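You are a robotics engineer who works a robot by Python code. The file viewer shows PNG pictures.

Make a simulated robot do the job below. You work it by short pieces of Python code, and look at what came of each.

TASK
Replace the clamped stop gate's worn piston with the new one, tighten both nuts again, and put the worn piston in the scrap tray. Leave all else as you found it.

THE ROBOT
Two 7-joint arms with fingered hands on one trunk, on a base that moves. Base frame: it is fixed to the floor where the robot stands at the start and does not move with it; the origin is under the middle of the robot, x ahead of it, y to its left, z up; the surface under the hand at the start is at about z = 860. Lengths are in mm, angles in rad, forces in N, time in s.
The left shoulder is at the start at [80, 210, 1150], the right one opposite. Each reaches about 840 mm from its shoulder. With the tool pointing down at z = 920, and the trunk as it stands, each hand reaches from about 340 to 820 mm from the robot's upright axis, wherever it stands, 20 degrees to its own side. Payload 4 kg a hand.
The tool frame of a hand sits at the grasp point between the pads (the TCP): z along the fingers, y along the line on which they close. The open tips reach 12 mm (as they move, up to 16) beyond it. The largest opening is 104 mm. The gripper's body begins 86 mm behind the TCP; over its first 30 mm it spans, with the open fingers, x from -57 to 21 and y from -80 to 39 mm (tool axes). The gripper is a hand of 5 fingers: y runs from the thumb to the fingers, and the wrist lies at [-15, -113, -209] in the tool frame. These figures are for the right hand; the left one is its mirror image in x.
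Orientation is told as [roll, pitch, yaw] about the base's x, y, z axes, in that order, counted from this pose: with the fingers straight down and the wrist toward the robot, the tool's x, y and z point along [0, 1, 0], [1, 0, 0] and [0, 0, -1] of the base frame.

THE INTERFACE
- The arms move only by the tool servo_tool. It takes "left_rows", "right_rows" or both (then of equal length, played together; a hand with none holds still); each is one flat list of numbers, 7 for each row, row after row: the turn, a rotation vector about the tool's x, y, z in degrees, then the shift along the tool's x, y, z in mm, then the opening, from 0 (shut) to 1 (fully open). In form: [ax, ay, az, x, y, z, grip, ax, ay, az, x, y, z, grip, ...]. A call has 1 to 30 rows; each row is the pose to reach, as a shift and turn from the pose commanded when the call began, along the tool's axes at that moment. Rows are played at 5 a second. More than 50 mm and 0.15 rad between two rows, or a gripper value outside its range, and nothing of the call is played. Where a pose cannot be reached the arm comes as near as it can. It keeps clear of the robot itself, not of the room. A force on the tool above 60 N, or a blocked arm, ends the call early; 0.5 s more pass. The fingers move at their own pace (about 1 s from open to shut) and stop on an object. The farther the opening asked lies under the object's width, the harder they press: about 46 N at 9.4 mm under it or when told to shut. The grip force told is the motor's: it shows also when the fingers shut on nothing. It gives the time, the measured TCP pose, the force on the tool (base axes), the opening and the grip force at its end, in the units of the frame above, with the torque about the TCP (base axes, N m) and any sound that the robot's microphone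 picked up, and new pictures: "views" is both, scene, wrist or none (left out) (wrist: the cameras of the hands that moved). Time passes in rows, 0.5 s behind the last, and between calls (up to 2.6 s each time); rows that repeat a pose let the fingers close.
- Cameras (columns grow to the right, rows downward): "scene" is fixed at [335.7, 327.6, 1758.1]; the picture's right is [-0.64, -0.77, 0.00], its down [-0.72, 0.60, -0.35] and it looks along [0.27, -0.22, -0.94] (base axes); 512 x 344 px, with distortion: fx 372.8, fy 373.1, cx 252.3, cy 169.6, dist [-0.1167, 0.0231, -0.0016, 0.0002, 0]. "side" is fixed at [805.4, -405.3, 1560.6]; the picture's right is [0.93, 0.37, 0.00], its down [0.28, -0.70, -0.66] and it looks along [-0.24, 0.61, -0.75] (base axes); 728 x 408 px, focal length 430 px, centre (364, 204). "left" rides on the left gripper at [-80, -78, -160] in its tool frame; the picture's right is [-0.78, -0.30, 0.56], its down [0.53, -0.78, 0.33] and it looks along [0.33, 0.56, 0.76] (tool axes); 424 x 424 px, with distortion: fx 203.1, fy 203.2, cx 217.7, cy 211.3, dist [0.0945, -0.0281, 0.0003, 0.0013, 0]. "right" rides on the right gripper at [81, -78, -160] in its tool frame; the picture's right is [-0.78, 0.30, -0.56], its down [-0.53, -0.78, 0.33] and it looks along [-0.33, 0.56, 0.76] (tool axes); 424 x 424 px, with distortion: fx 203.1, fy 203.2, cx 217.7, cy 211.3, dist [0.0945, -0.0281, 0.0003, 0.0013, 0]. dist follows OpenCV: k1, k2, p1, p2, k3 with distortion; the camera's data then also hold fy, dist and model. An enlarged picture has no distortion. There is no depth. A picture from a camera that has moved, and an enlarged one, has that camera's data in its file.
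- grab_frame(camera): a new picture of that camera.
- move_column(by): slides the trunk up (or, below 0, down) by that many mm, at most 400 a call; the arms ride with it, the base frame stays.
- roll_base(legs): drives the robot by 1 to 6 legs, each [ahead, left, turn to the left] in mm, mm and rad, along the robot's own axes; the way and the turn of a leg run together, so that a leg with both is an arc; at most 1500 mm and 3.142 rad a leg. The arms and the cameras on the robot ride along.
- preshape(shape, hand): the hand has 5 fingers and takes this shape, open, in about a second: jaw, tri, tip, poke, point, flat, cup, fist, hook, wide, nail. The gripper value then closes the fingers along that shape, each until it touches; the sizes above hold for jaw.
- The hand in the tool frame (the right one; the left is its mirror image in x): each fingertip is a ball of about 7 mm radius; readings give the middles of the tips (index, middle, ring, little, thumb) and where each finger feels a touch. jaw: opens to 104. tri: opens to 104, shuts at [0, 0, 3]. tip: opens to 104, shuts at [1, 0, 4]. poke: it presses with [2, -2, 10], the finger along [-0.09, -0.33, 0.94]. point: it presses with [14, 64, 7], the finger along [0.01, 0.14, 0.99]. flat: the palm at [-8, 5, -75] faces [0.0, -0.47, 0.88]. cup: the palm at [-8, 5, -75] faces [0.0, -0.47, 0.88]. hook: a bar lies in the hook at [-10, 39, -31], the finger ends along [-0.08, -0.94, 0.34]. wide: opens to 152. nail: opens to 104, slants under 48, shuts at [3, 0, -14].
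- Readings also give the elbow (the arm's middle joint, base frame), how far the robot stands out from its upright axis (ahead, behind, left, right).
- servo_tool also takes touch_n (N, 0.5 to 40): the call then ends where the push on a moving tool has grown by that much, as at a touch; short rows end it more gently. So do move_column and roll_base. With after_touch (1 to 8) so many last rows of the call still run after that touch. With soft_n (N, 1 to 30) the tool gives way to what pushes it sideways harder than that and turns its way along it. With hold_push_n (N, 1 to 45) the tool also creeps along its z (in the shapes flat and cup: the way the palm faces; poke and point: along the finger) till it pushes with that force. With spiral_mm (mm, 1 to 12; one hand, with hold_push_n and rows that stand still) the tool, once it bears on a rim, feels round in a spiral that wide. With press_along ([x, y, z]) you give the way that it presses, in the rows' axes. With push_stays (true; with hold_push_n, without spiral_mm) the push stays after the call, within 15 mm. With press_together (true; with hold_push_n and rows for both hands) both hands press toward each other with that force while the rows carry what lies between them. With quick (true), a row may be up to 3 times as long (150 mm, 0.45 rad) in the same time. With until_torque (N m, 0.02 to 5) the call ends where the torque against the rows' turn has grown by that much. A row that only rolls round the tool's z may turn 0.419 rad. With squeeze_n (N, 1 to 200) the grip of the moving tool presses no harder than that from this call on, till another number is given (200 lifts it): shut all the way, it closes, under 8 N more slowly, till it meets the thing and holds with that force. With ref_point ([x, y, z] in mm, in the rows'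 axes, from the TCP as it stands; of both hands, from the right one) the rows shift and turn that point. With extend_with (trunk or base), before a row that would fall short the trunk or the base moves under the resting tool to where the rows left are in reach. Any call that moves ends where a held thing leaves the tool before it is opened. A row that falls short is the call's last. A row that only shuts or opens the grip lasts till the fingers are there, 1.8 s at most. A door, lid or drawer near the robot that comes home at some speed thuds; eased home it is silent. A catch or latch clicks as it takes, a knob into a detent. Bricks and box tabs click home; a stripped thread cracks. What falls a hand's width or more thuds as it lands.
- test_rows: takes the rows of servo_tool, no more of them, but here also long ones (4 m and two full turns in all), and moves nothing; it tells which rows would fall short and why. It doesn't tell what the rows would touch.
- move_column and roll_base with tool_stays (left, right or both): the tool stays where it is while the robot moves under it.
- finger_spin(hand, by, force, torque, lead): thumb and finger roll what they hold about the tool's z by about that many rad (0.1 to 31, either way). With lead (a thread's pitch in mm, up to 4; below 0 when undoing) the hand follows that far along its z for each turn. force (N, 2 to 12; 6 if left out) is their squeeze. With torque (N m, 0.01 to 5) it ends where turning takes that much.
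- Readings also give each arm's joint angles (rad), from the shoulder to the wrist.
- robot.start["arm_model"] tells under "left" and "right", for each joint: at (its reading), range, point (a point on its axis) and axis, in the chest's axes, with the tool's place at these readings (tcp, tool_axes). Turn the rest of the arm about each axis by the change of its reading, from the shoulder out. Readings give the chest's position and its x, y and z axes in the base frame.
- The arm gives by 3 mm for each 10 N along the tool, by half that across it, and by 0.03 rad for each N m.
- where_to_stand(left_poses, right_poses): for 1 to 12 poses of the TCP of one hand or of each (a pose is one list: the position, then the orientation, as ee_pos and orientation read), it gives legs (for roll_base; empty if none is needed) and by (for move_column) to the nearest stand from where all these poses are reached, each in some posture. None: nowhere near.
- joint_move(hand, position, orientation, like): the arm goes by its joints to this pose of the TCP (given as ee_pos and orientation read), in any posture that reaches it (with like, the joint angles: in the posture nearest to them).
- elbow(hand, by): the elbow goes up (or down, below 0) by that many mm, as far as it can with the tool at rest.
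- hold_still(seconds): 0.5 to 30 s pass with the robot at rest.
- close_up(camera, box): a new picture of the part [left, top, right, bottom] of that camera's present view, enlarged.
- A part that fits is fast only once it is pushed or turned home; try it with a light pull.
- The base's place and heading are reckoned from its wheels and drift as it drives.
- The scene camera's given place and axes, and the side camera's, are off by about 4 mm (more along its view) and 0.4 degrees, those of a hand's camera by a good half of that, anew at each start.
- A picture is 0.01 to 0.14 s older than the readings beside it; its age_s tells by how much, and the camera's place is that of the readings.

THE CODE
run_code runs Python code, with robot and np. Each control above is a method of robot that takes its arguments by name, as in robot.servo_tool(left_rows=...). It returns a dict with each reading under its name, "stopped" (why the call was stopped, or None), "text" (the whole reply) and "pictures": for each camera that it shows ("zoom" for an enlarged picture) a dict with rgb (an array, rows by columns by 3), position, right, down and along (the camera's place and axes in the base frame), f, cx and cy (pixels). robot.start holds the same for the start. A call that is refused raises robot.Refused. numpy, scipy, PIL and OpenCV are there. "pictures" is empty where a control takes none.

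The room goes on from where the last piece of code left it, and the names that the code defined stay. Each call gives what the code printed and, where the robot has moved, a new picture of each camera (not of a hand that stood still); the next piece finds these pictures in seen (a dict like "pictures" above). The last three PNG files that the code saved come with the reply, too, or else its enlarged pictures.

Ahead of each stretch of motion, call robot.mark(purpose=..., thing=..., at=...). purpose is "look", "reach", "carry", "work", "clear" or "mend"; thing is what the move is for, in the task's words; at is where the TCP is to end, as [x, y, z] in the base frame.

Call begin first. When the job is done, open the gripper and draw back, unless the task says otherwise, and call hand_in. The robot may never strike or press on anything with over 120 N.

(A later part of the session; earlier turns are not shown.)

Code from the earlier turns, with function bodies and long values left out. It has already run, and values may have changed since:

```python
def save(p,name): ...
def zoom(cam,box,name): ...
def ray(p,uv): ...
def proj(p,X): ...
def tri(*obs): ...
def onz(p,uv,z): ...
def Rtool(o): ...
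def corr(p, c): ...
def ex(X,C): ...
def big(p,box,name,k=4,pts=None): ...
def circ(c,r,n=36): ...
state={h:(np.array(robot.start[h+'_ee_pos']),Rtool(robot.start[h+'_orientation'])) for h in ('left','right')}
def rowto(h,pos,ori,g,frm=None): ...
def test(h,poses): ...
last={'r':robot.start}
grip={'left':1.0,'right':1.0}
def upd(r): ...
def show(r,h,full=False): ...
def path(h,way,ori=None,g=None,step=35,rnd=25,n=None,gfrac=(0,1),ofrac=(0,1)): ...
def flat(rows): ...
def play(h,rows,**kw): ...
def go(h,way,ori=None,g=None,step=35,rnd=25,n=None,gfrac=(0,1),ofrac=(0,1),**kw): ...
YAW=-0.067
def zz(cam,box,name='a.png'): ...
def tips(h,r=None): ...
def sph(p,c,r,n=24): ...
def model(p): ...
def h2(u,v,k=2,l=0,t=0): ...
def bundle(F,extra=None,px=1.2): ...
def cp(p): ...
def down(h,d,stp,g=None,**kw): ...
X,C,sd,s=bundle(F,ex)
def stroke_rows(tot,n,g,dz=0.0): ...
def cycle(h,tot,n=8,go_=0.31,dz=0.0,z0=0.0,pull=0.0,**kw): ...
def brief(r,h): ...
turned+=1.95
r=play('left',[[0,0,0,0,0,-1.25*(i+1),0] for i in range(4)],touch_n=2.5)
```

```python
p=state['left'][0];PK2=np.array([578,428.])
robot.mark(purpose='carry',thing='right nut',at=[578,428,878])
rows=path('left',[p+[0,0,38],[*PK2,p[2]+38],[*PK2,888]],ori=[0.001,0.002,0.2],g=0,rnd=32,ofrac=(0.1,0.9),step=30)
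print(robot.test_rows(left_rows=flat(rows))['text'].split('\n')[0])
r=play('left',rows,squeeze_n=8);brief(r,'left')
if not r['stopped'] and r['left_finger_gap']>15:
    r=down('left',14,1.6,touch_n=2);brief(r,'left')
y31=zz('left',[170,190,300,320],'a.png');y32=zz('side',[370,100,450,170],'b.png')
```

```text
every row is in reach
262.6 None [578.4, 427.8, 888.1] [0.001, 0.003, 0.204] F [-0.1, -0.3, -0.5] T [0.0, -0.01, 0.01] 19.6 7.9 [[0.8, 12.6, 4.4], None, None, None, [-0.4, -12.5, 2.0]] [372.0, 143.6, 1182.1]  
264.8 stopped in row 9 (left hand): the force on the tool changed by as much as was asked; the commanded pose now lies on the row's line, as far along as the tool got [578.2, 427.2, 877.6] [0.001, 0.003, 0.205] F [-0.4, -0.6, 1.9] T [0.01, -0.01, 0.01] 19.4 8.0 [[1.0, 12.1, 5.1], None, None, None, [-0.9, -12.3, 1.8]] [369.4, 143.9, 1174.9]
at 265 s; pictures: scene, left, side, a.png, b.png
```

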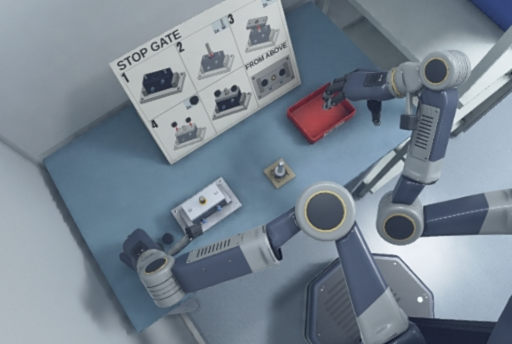

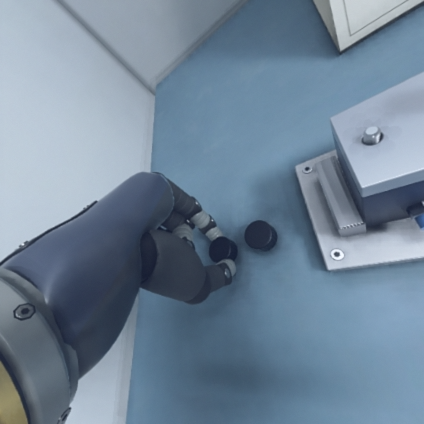

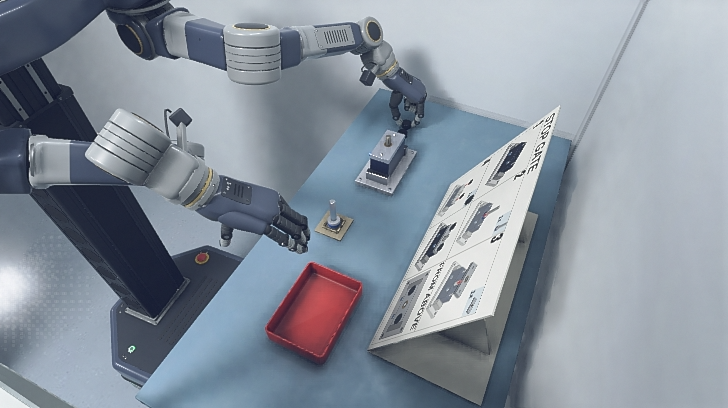

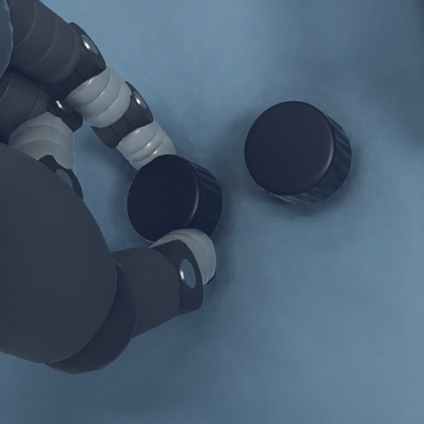

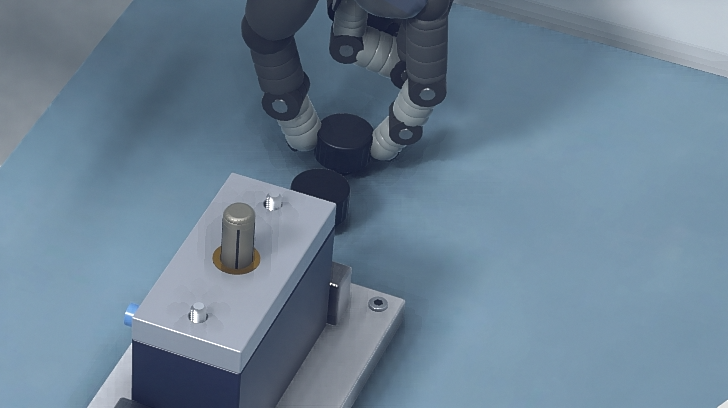

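```python
parkR=(state['left'][0].copy(),list(last['r']['left_orientation']))
y31['pose']='L6'
sd_=dict(robot.start['pictures']['side']);sd_['cam']='side'
for uv in ((200,187),(270,213),(170,178)): print('wall foot',onz(cp(sd_),uv,0))
robot.mark(purpose='clear',thing='right nut',at=[578,415,985])
rows=[[0,0,0,0,0,0,0.27],[0,0,0,0,0,0,0.36]]
grip['left']=0.36
p=state['left'][0]
rows+=path('left',[p+[0,0,50],[580,390,995]],ori=[0,0,YAW],g=0.5,rnd=40,gfrac=(0.3,1),ofrac=(0.2,1),step=30)
r=play('left',rows);brief(r,'left')
r=upd(robot.elbow(hand='left',by=-260));brief(r,'left');print(r['left_joint angles'],r['text'].split('\n')[-1])
```

```text
wall foot [-511.84  644.13    0.  ]
wall foot [-101.18  626.3     0.  ]
wall foot [-692.21  639.89    0.  ]
268.0 None [579.1, 390.3, 996.5] [-0.001, -0.003, -0.069] F [-0.2, 0.1, 0.6] T [-0.03, -0.01, -0.01] 50.1 0.0 None [355.2, 133.5, 1235.5]  
270.2 None [579.2, 391.7, 994.5] [-0.001, -0.001, -0.069] F [-0.6, -0.2, -0.2] T [0.0, 0.05, 0.03] 50.3 0.1 None [333.7, 263.1, 983.4]  
[0.234, 1.094, 0.4, 1.37, -0.007, -1.868, -0.6] chest axes: [[1.0, 0.0, -0.003], [0.0, 1.0, -0.0015], [0.003, 0.0015, 1.0]]
at 270 s; pictures: scene, left, side
```

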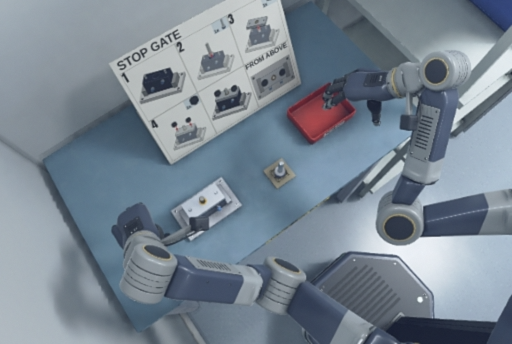

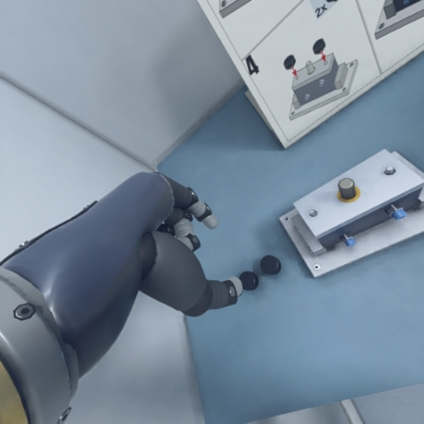

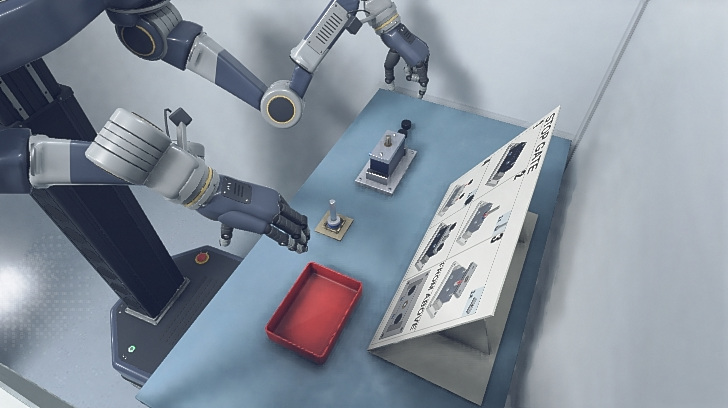

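```python
w1=zz('left',[225,235,305,315],'a.png');w1['pose']='L7'
w2=zz('left',[295,135,415,255],'b.png');w2['pose']='L7'
w3=zz('side',[365,105,435,165],'c.png')
robot.mark(purpose='reach',thing='cover plate',at=[583.6,271.5,935.5])
r=upd(robot.preshape(shape='tri',hand='left'));grip['left']=1.0;show(r,'left')
r=go('left',[[583.6,271.5,990],[583.6,271.5,936]],ori=[0,0,-0.066],g=0.57,rnd=35,step=25,gfrac=(0,0.6));show(r,'left')
w4=zz('left',[170,170,330,330]);w4['pose']='L8';w5=zz('side',[352,112,422,172]);
T=tips('left');print(T)
for p,nm in ((w4,'d.png'),(w5,'e.png')):
    q=corr(p,C[p['cam']]);P=np.vstack([model(q),sph(q,T[0],7),sph(q,T[1],7),sph(q,T[4],7)])
    big(p,(0,0,424,424) if nm=='d.png' else (150,0,600,408),nm,2,proj(q,P))
```

```text
t 271.1 stopped: None
   ee_pos [580.6, 391.3, 996.8];   orientation [-0.001, -0.003, -0.069];   wrist_force [0.0, 0.1, -0.8];   torque [0.0, 0.02, -0.03];   finger_gap 101.1;   grip_force 0.0;
   | left_fingertips: [[-8.2, 58.4, 3.0], [9.5, 55.2, 4.8], [24.7, -7.0, -55.7], [36.0, -7.7, -62.1], [-0.4, -58.6, 1.4]]
t 273.4 stopped: None
   ee_pos [580.9, 270.3, 935.6];   orientation [0.002, 0.006, -0.067];   wrist_force [0.3, 0.0, 0.7];   torque [0.0, 0.0, 0.02];   finger_gap 61.6;   grip_force 1.2;
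   | left_fingertips: [[-8.6, 39.6, 3.5], [9.2, 37.2, 3.4], [24.7, -7.0, -55.7], [36.0, -7.7, -62.1], [-0.3, -37.3, 3.1]]
   | left joints allow a turn about the tool's z of: [1.92, -2.443]
[[619.81 259.08 931.85]
 [618.61 277.   932.  ]
 [575.9  295.28 991.39]
 [575.99 306.59 997.82]
 [543.65 272.51 932.72]]
at 273 s; pictures: scene, left, side, a.png, d.png, e.png
```

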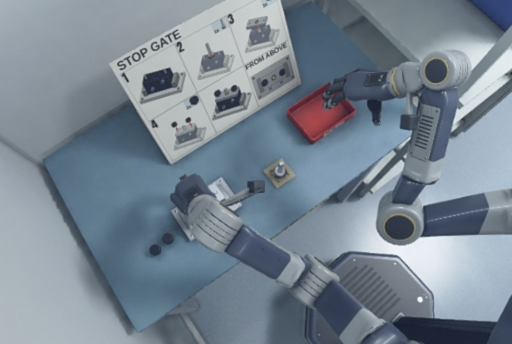

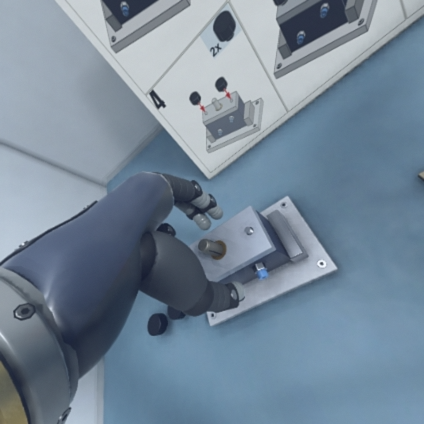

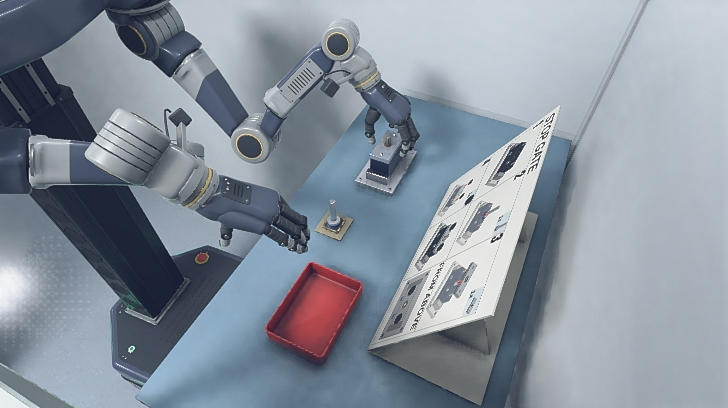

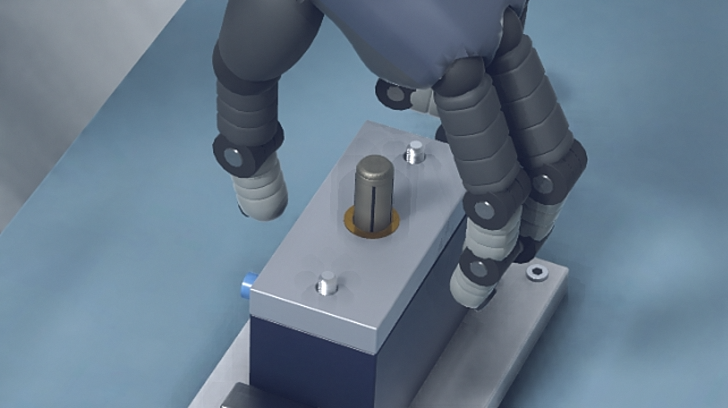

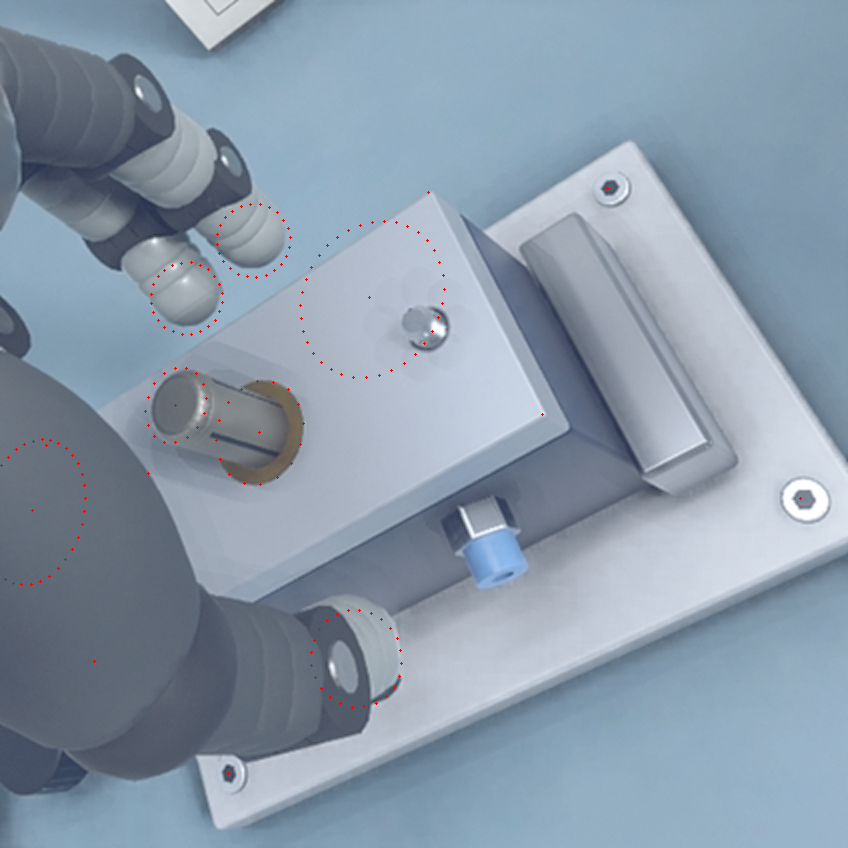

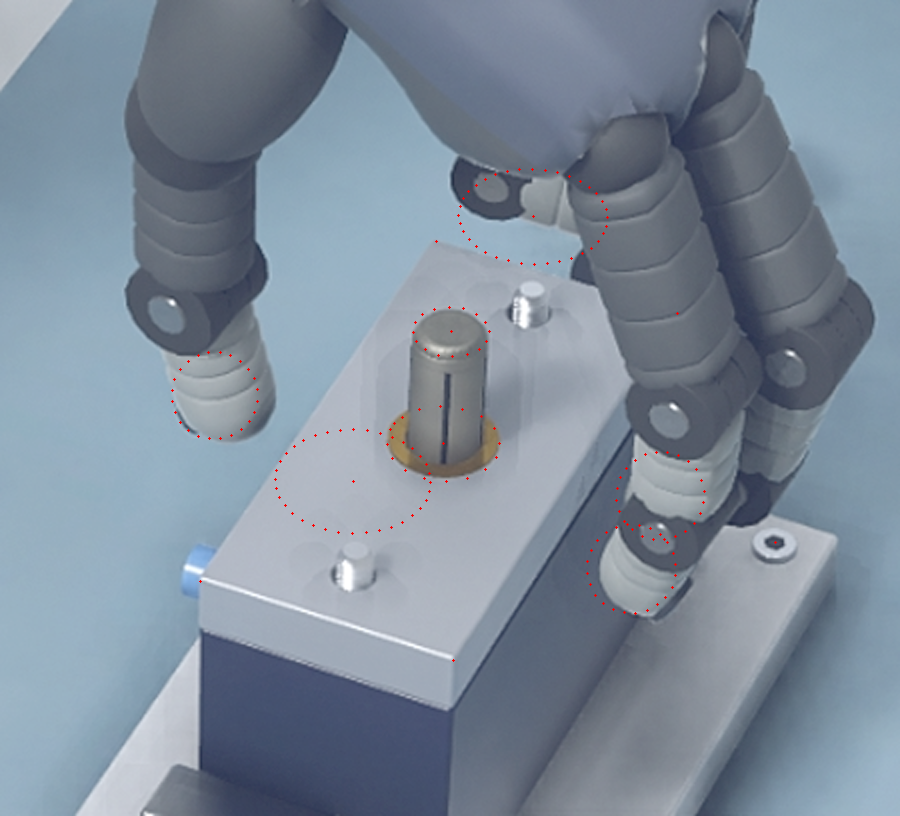

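```python
def sh(h,d): return list(state[h][1].T@np.array(d,float))
d=sh('left',[2.2,0.9,0])
r=play('left',[[0,0,0]+d+[0.5],[0,0,0]+d+[0.0],[0,0,0]+d+[0.0]],squeeze_n=16);show(r,'left')
w6=zz('left',[170,170,330,330],'a.png');w7=zz('side',[352,112,422,172],'b.png')
```

```text
t 275.1 stopped: None
   ee_pos [584.5, 271.5, 935.7];   orientation [0.002, 0.006, -0.067];   wrist_force [0.2, 0.2, 0.0];   torque [-0.01, 0.01, -0.02];   finger_gap 38.0;   grip_force 16.1;
   | left_mean force: [0.44, -0.03, 0.04]
   | left_fingertips: [[-9.2, 24.8, 3.7], [8.0, 23.9, 4.1], [25.0, -6.8, -57.6], [36.2, -8.5, -64.9], [0.6, -28.9, 3.0]]
   | left_touch: [[-8.9, 20.1, 4.1], [7.9, 20.0, 4.0], -, -, [0.0, -23.7, 3.2]]
   | right_mean force: [0.08, -0.02, 0.22]
   | left joints allow a turn about the tool's z of: [1.92, -2.443]
at 275 s; pictures: scene, left, side, a.png, b.png
```

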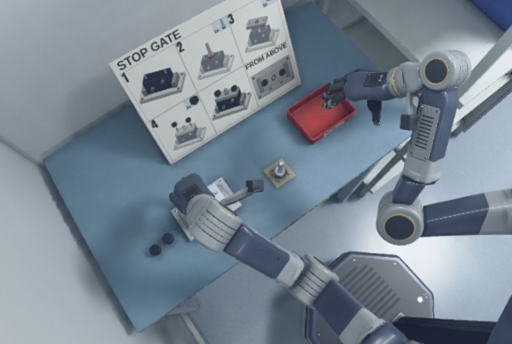

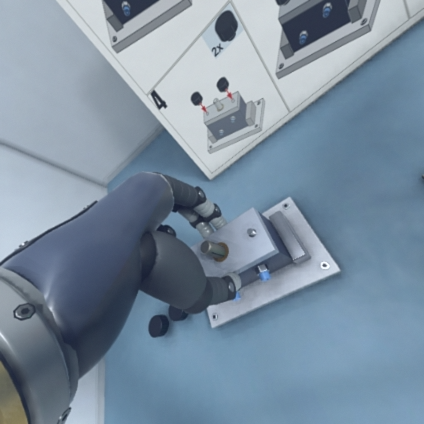

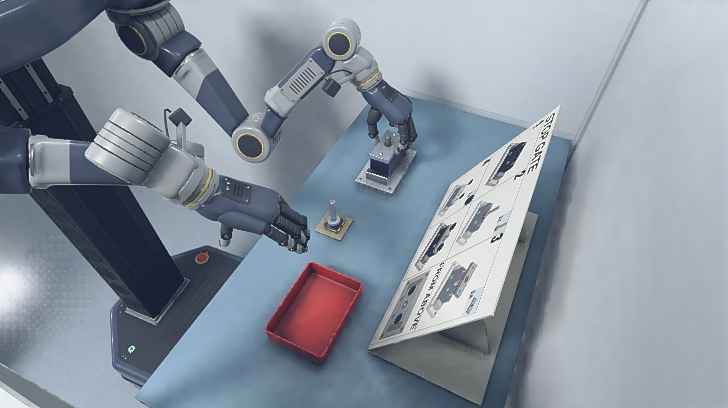

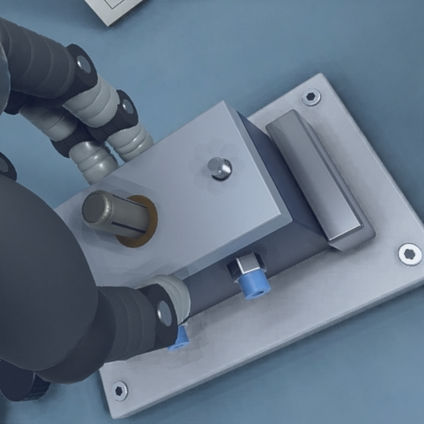

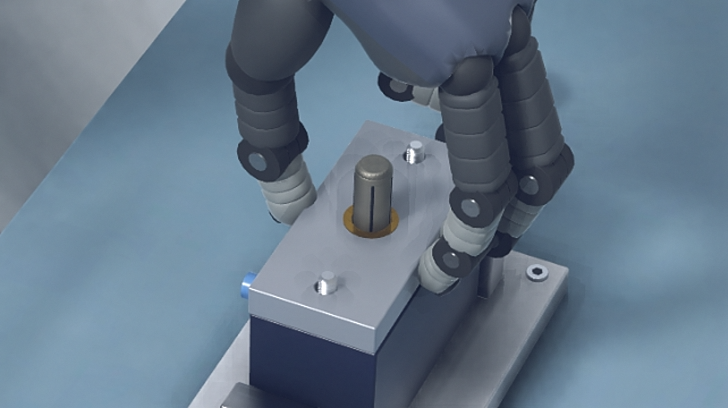

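```python
coverG=(state['left'][0].copy(),list(last['r']['left_orientation']))
robot.mark(purpose='carry',thing='cover plate',at=[584.5,271.5,981])
r=down('left',-45,4.5,g=0.0,touch_n=9);show(r,'left')
coverUp=(state['left'][0].copy(),list(last['r']['left_orientation']))
w8=zz('left',[170,170,330,330],'a.png');w9=zz('side',[345,105,425,180],'b.png')
```

```text
t 277.7 stopped: None
   ee_pos [583.3, 270.9, 980.6];   orientation [0.002, 0.006, -0.067];   wrist_force [-0.2, -0.5, -1.6];   torque [-0.01, 0.04, -0.02];   finger_gap 36.3;   grip_force 15.7;
   | left_fingertips: [[-9.2, 24.8, 3.7], [8.3, 23.8, 4.4], [24.6, -3.7, -65.5], [37.5, -6.4, -71.5], [0.6, -28.9, 3.0]]
   | left_touch: [[-9.0, 21.4, 3.5], [9.4, 20.2, 4.1], -, -, [-0.4, -23.8, 3.2]]
   | left joints allow a turn about the tool's z of: [1.745, -2.269]
at 278 s; pictures: scene, left, side, a.png, b.png
```

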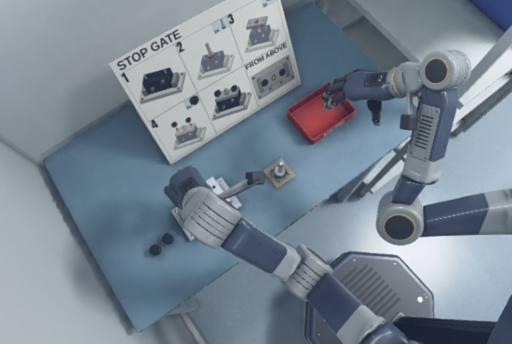

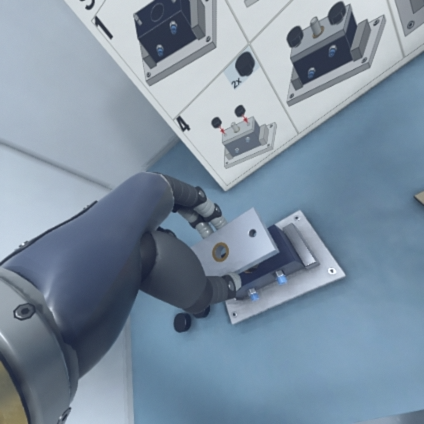

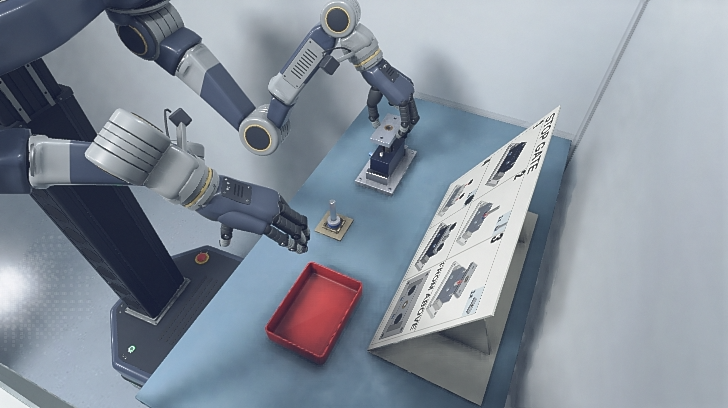

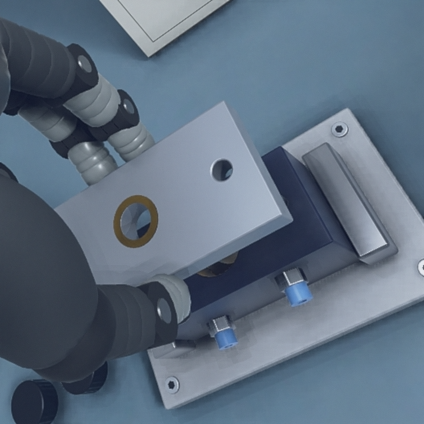

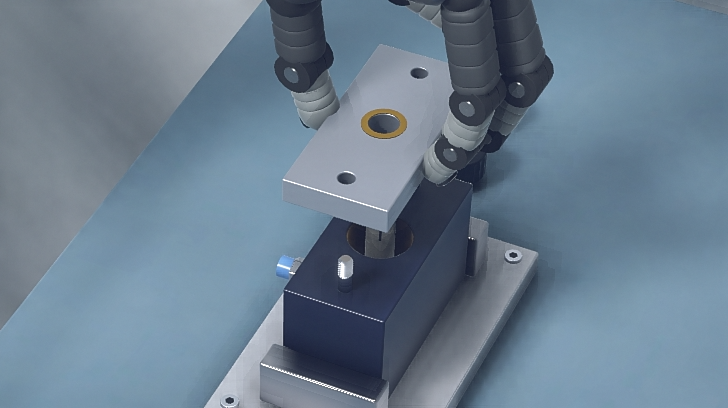

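```python
for wy,wyaw in ((450,-0.067),(480,-0.067),(500,-0.067),(460,-0.4)):
    L=path('left',[[580,wy,985]],ori=[0.002,0.006,wyaw],g=0,n=7)
    Rr=path('right',[[575,250,1020],[583.6,271.5,985]],ori=[0,0,0.6],n=14,rnd=40)
    Rr2=[rowto('right',[583.6,271.5,z],[0,0,0.6],1.0) for z in (950,990,1020)]
    Rall=[[0,0,0,0,0,0,1.0]]*7+Rr+Rr2
    Lall=L+[L[-1]]*(len(Rall)-7)
    print(wy,wyaw,robot.test_rows(left_rows=flat(Lall),right_rows=flat(Rall))['text'].split('\n')[0])
```

```text
450 -0.067 every row is in reach
480 -0.067 every row is in reach
500 -0.067 every row is in reach
460 -0.4 every row is in reach
at 278 s; pictures: scene, side
```

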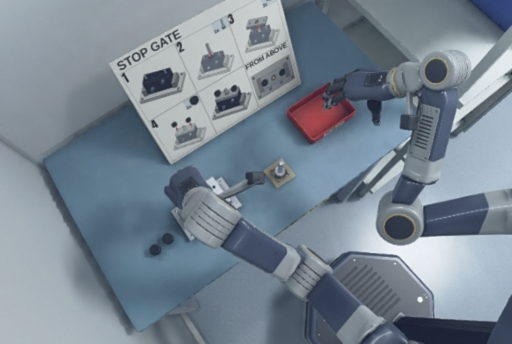

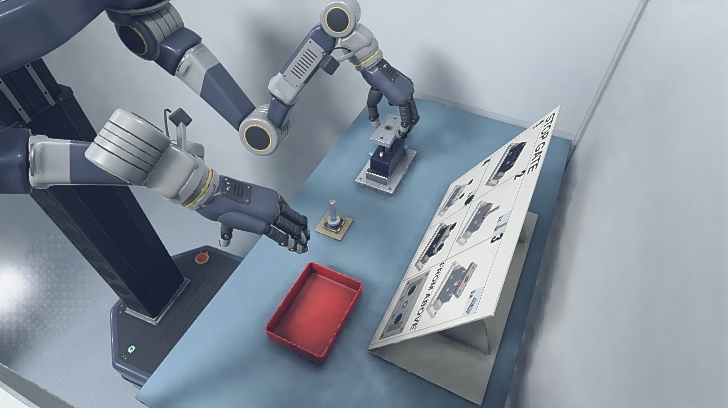

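```python
robot.mark(purpose='carry',thing='cover plate',at=[580,485,985])
p=state['left'][0];dAside=np.array([580,485,985])-p
rowsAside=path('left',[[580,485,985]],g=0,n=9)
r=play('left',rowsAside);brief(r,'left')
v1=zz('scene',[170,175,240,235],'a.png');v2=zz('side',[352,120,422,180],'b.png');v3=zz('left',[324,110,424,210],'c.png')
```

```text
279.9 None [581.5, 487.4, 985.3] [0.001, 0.005, -0.068] F [-0.1, -0.9, -0.7] T [0.05, 0.0, 0.0] 35.7 15.8 [[-8.5, 19.6, 3.6], [9.0, 19.7, 4.1], None, None, [-0.5, -23.6, 3.4]] [328.5, 318.9, 1007.3]
at 280 s; pictures: scene, left, side, a.png, b.png, c.png
```

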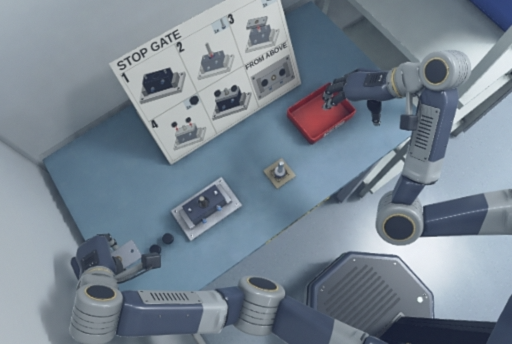

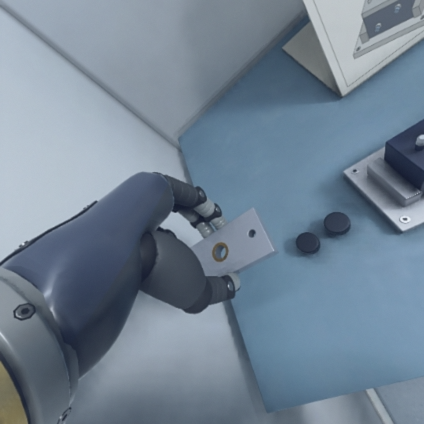

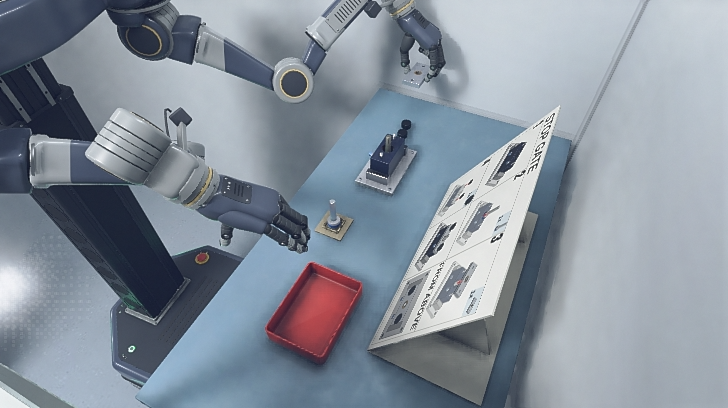

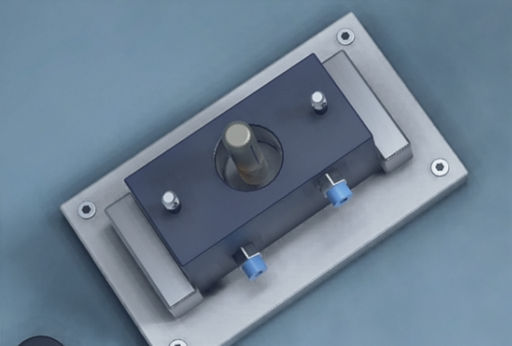

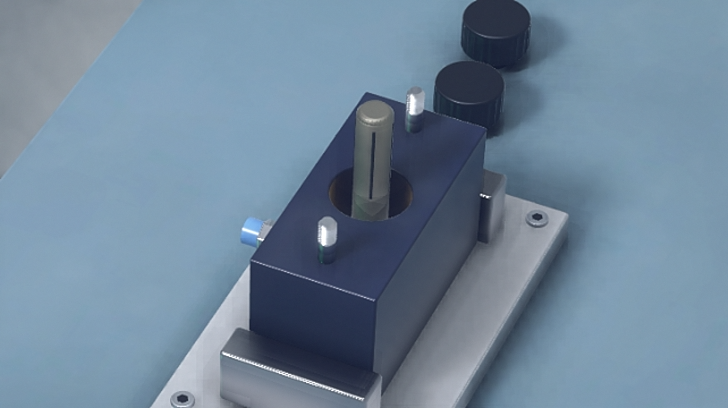

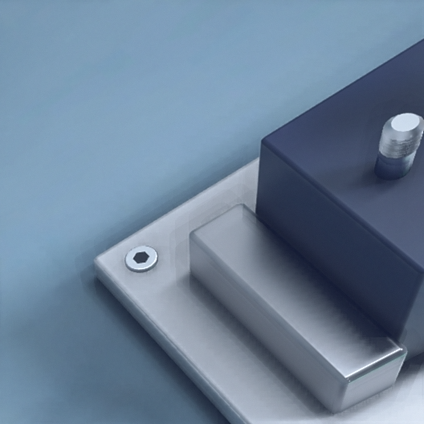

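```python
robot.mark(purpose='reach',thing='worn piston',at=[583.6,271.5,950])
r=upd(robot.preshape(shape='tri',hand='right'));grip['right']=1.0;show(r,'right')
rows=path('right',[[580,255,1015],[583.6,271.5,980]],ori=[0,0,0.6],g=0.36,rnd=45,step=36)
print(robot.test_rows(right_rows=flat(rows))['text'].split('\n')[0])
r=play('right',rows);show(r,'right');print(r['right_joint angles'],r['right_elbow'],r['left_elbow'],r['chest position'])
u1=zz('right',[110,170,270,330]);u1['pose']='R1';u2=zz('side',[352,105,432,180])
T=tips('right');print(T)
def model2(p):
    b=X['bush']-[0,0,10.3]
    return np.vstack([circ(X['rod'],6,16),circ(b,13.5,30)]+[X[k] for k in X if k.startswith('scr')])
for p,nm in ((u1,'a.png'),(u2,'b.png')):
    q=corr(p,C[p['cam']]);P=np.vstack([model2(q),sph(q,T[0],7),sph(q,T[1],7),sph(q,T[4],7)])
    big(p,(0,0,424,424) if nm=='a.png' else (150,0,600,408),nm,2,proj(q,P))
```

```text
t 280.8 stopped: None
   ee_pos [509.0, -98.1, 1021.1];   orientation [0.002, 0.003, 0.494];   wrist_force [-0.2, 0.1, 0.2];   torque [0.03, 0.02, -0.04];   finger_gap 102.1;   grip_force 0.0;
   | left_touch: [[-9.1, 20.0, 3.7], [7.9, 19.8, 3.6], -, -, [0.3, -23.8, 3.2]]
   | right_fingertips: [[9.3, 57.6, 3.7], [-7.7, 58.9, 3.6], [-24.8, -7.6, -51.8], [-36.5, -8.8, -56.9], [0.6, -59.2, 0.8]]
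every row is in reach
t 285.0 stopped: None
   ee_pos [581.6, 270.7, 981.9];   orientation [-0.003, -0.005, 0.598];   wrist_force [0.5, -0.9, -1.0];   torque [0.03, 0.03, -0.02];   finger_gap 36.8;   grip_force 0.0;
   | left_touch: [[-9.3, 19.8, 4.0], [7.8, 19.7, 4.0], -, -, [-1.1, -23.8, 3.3]]
   | right_fingertips: [[8.9, 26.5, 4.1], [-9.4, 26.3, 3.7], [-25.1, -7.4, -54.9], [-36.5, -8.5, -62.2], [0.1, -26.1, 3.0]]
   | right joints allow a turn about the tool's z of: [0.524, -0.524]
[-0.915, 1.501, 0.716, 0.436, -0.763, -1.175, 0.026] [252.8, 33.2, 1102.1] [330.5, 320.0, 1006.4] [3.0, 2.9, 1136.3]
[[ 598.51  292.98  977.91]
 [ 608.65  277.74  978.36]
 [ 589.3   245.77 1036.84]
 [ 594.76  235.73 1044.17]
 [ 559.99  256.09  978.77]]
at 285 s; pictures: scene, right, side, a.png, b.png
```

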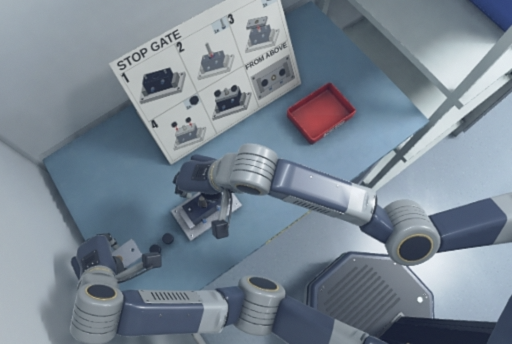

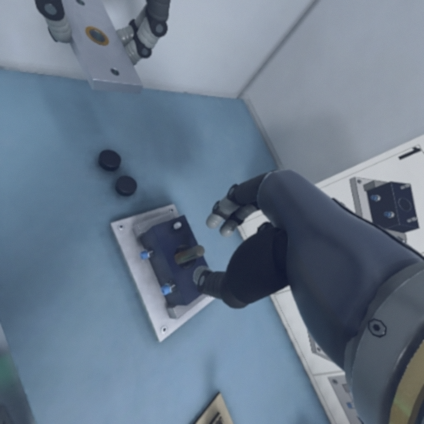

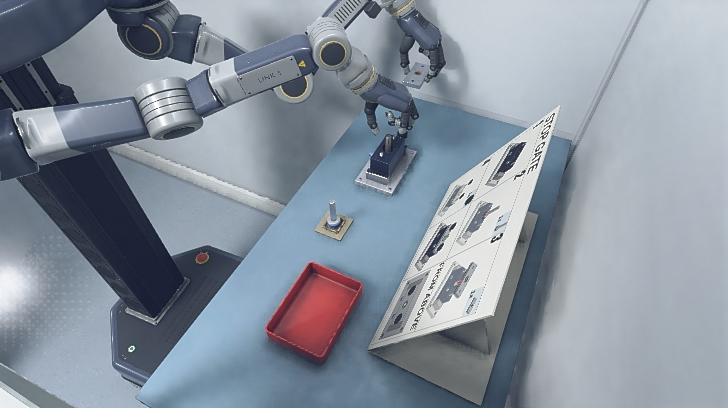

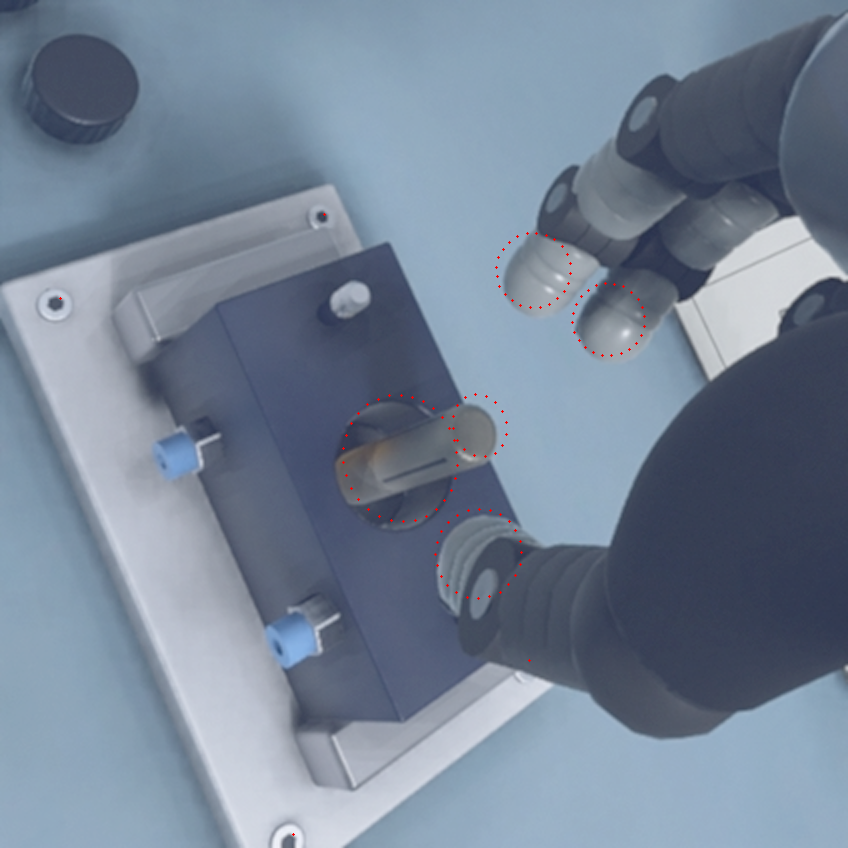

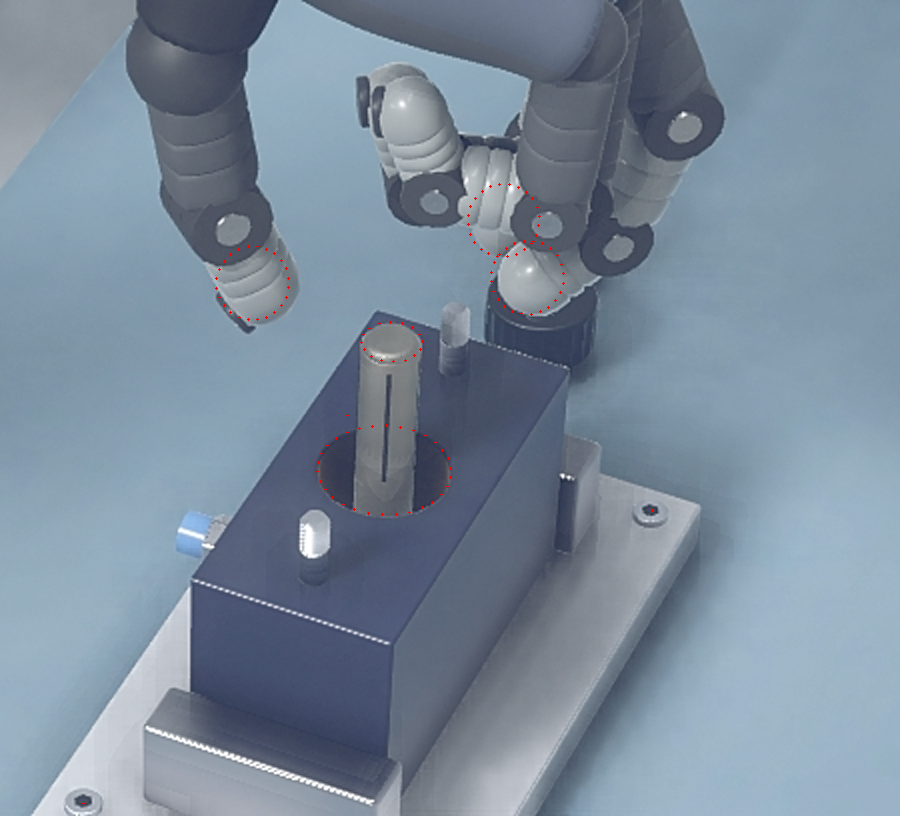

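```python
robot.mark(purpose='reach',thing='worn piston',at=[583,271,950])
rows=path('right',[[582.8,271.2,950]],ori=[0,0,0.6],g=0.3,n=4)
r=play('right',rows);show(r,'right')
u3=zz('right',[150,190,260,300],'a.png');u4=zz('side',[352,112,422,172],'b.png')
T=tips('right');print(T, (T[0]+T[1])/4+T[4]/2)
```

```text
t 286.1 stopped: None
   ee_pos [583.1, 270.6, 949.7];   orientation [0.001, 0.0, 0.605];   wrist_force [-0.4, 0.5, 0.0];   torque [0.02, -0.02, 0.0];   finger_gap 30.4;   grip_force 0.0;
   | left_touch: [[-8.9, 20.2, 3.7], [8.8, 20.1, 4.4], -, -, [0.1, -23.8, 3.0]]
   | right_fingertips: [[9.1, 22.8, 4.4], [-8.6, 23.5, 4.0], [-25.1, -7.4, -54.9], [-36.4, -6.7, -61.5], [0.4, -23.1, 2.7]]
   | right joints allow a turn about the tool's z of: [0.524, -0.524]
[[ 596.67  291.06  945.31]
 [ 607.32  276.9   945.69]
 [ 591.32  245.7  1004.57]
 [ 598.33  236.8  1011.16]
 [ 563.87  257.79  947.  ]] [582.93 270.88 946.25]
at 286 s; pictures: scene, right, side, a.png, b.png
```

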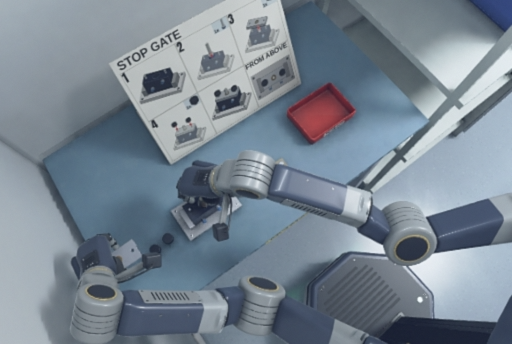

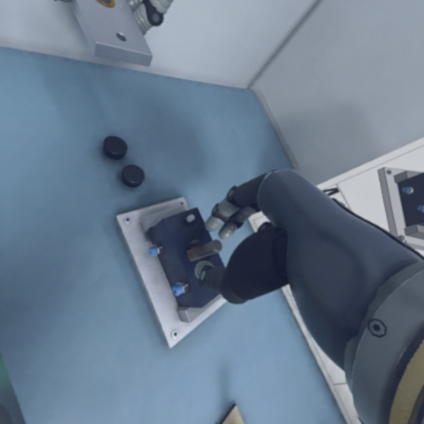

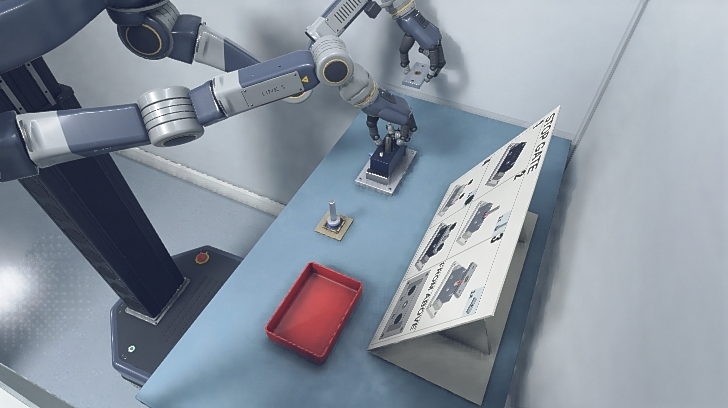

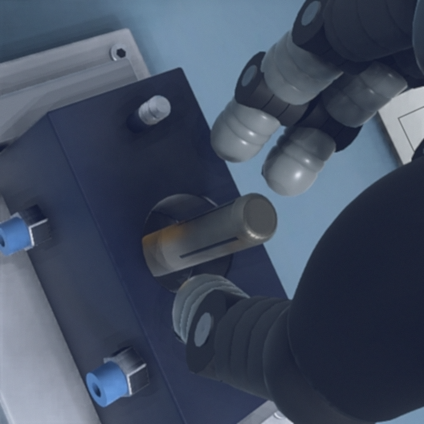

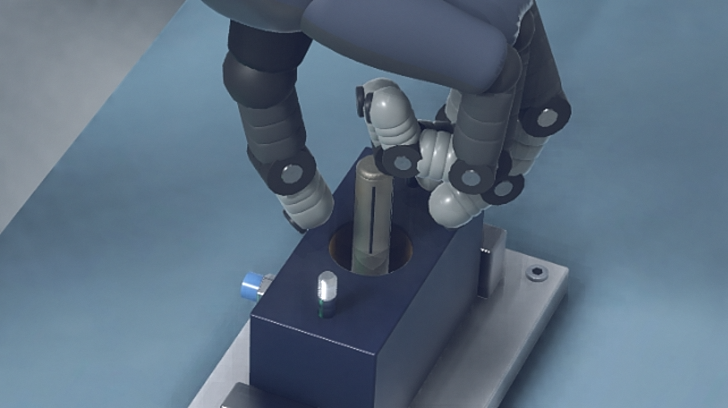

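```python
r=play('right',[[0,0,0,0,0,0,0.0]],squeeze_n=14);show(r,'right')
pistG=(state['right'][0].copy(),list(last['r']['right_orientation']))
u5=zz('right',[150,190,260,300],'a.png');u6=zz('side',[352,112,422,172],'b.png')
```

```text
t 287.6 stopped: None
   ee_pos [583.1, 270.5, 949.7];   orientation [0.001, 0.0, 0.605];   wrist_force [-0.4, 0.3, 0.4];   torque [0.0, 0.0, 0.05];   finger_gap 1.7;   grip_force 10.2;
   | left_mean force: [-0.02, -0.13, -1.03]
   | left_touch: [[-8.9, 19.9, 3.7], [8.2, 19.0, 4.6], -, -, [0.3, -23.7, 3.2]]
   | right_mean force: [0.07, -0.12, 0.23]
   | right_fingertips: [[9.0, 7.3, 4.9], [-9.3, 7.2, 3.7], [-25.1, -7.4, -54.9], [-36.4, -6.7, -61.5], [0.1, -10.8, 3.4]]
   | right_touch: [[5.3, 3.5, 3.6], [-4.5, 3.6, 3.7], -, -, [0.2, -4.5, 3.9]]
   | right joints allow a turn about the tool's z of: [0.524, -0.524]
at 288 s; pictures: scene, right, side, a.png, b.png
```

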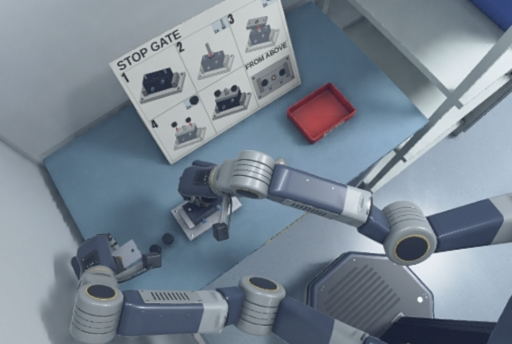

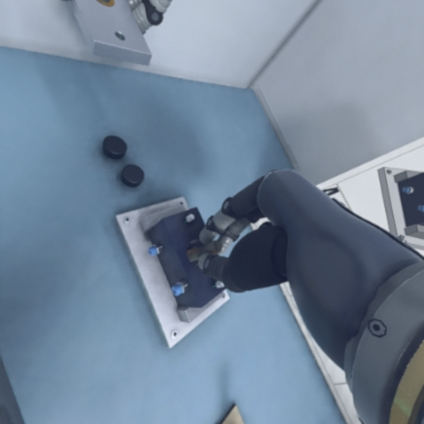

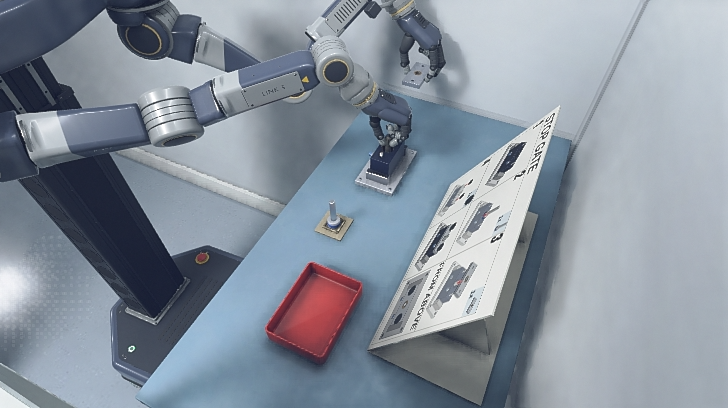

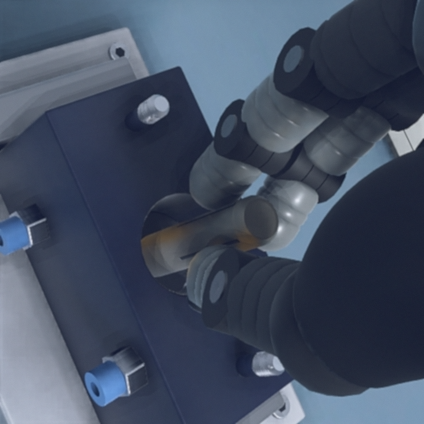

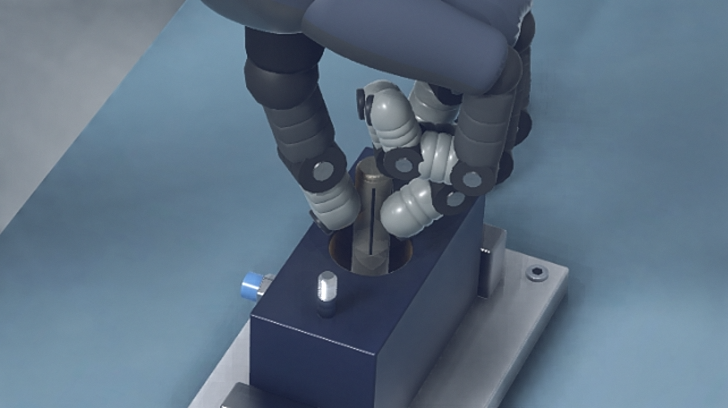

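```python
robot.mark(purpose='carry',thing='worn piston',at=[583,270.5,1016])
r=down('right',-66,4.5,g=0.0,touch_n=8);show(r,'right')
pistUp=(state['right'][0].copy(),list(last['r']['right_orientation']))
u7=zz('right',[130,190,260,320],'a.png');u8=zz('side',[345,90,435,175],'b.png');u9=zz('scene',[170,175,240,235],'c.png')
```

```text
t 291.0 stopped: None
   ee_pos [584.4, 270.7, 1015.0];   orientation [0.001, 0.0, 0.605];   wrist_force [-0.6, 0.5, -1.3];   torque [0.0, 0.02, 0.03];   finger_gap 0.3;   grip_force 14.3;
   | left_touch: [[-8.2, 20.4, 3.6], [8.9, 19.9, 3.2], -, -, [0.1, -24.7, 2.7]]
   | right_fingertips: [[9.9, 9.0, 5.3], [-9.5, 2.3, 0.5], [-25.0, -3.7, -65.6], [-37.7, -4.7, -70.1], [-1.7, -4.7, 1.5]]
   | right_touch: [[6.9, 6.2, 4.4], -, -, -, [-1.8, 0.2, 2.3]]
   | right joints allow a turn about the tool's z of: [0.349, -0.349]
at 291 s; pictures: scene, right, side, a.png, b.png, c.png
```

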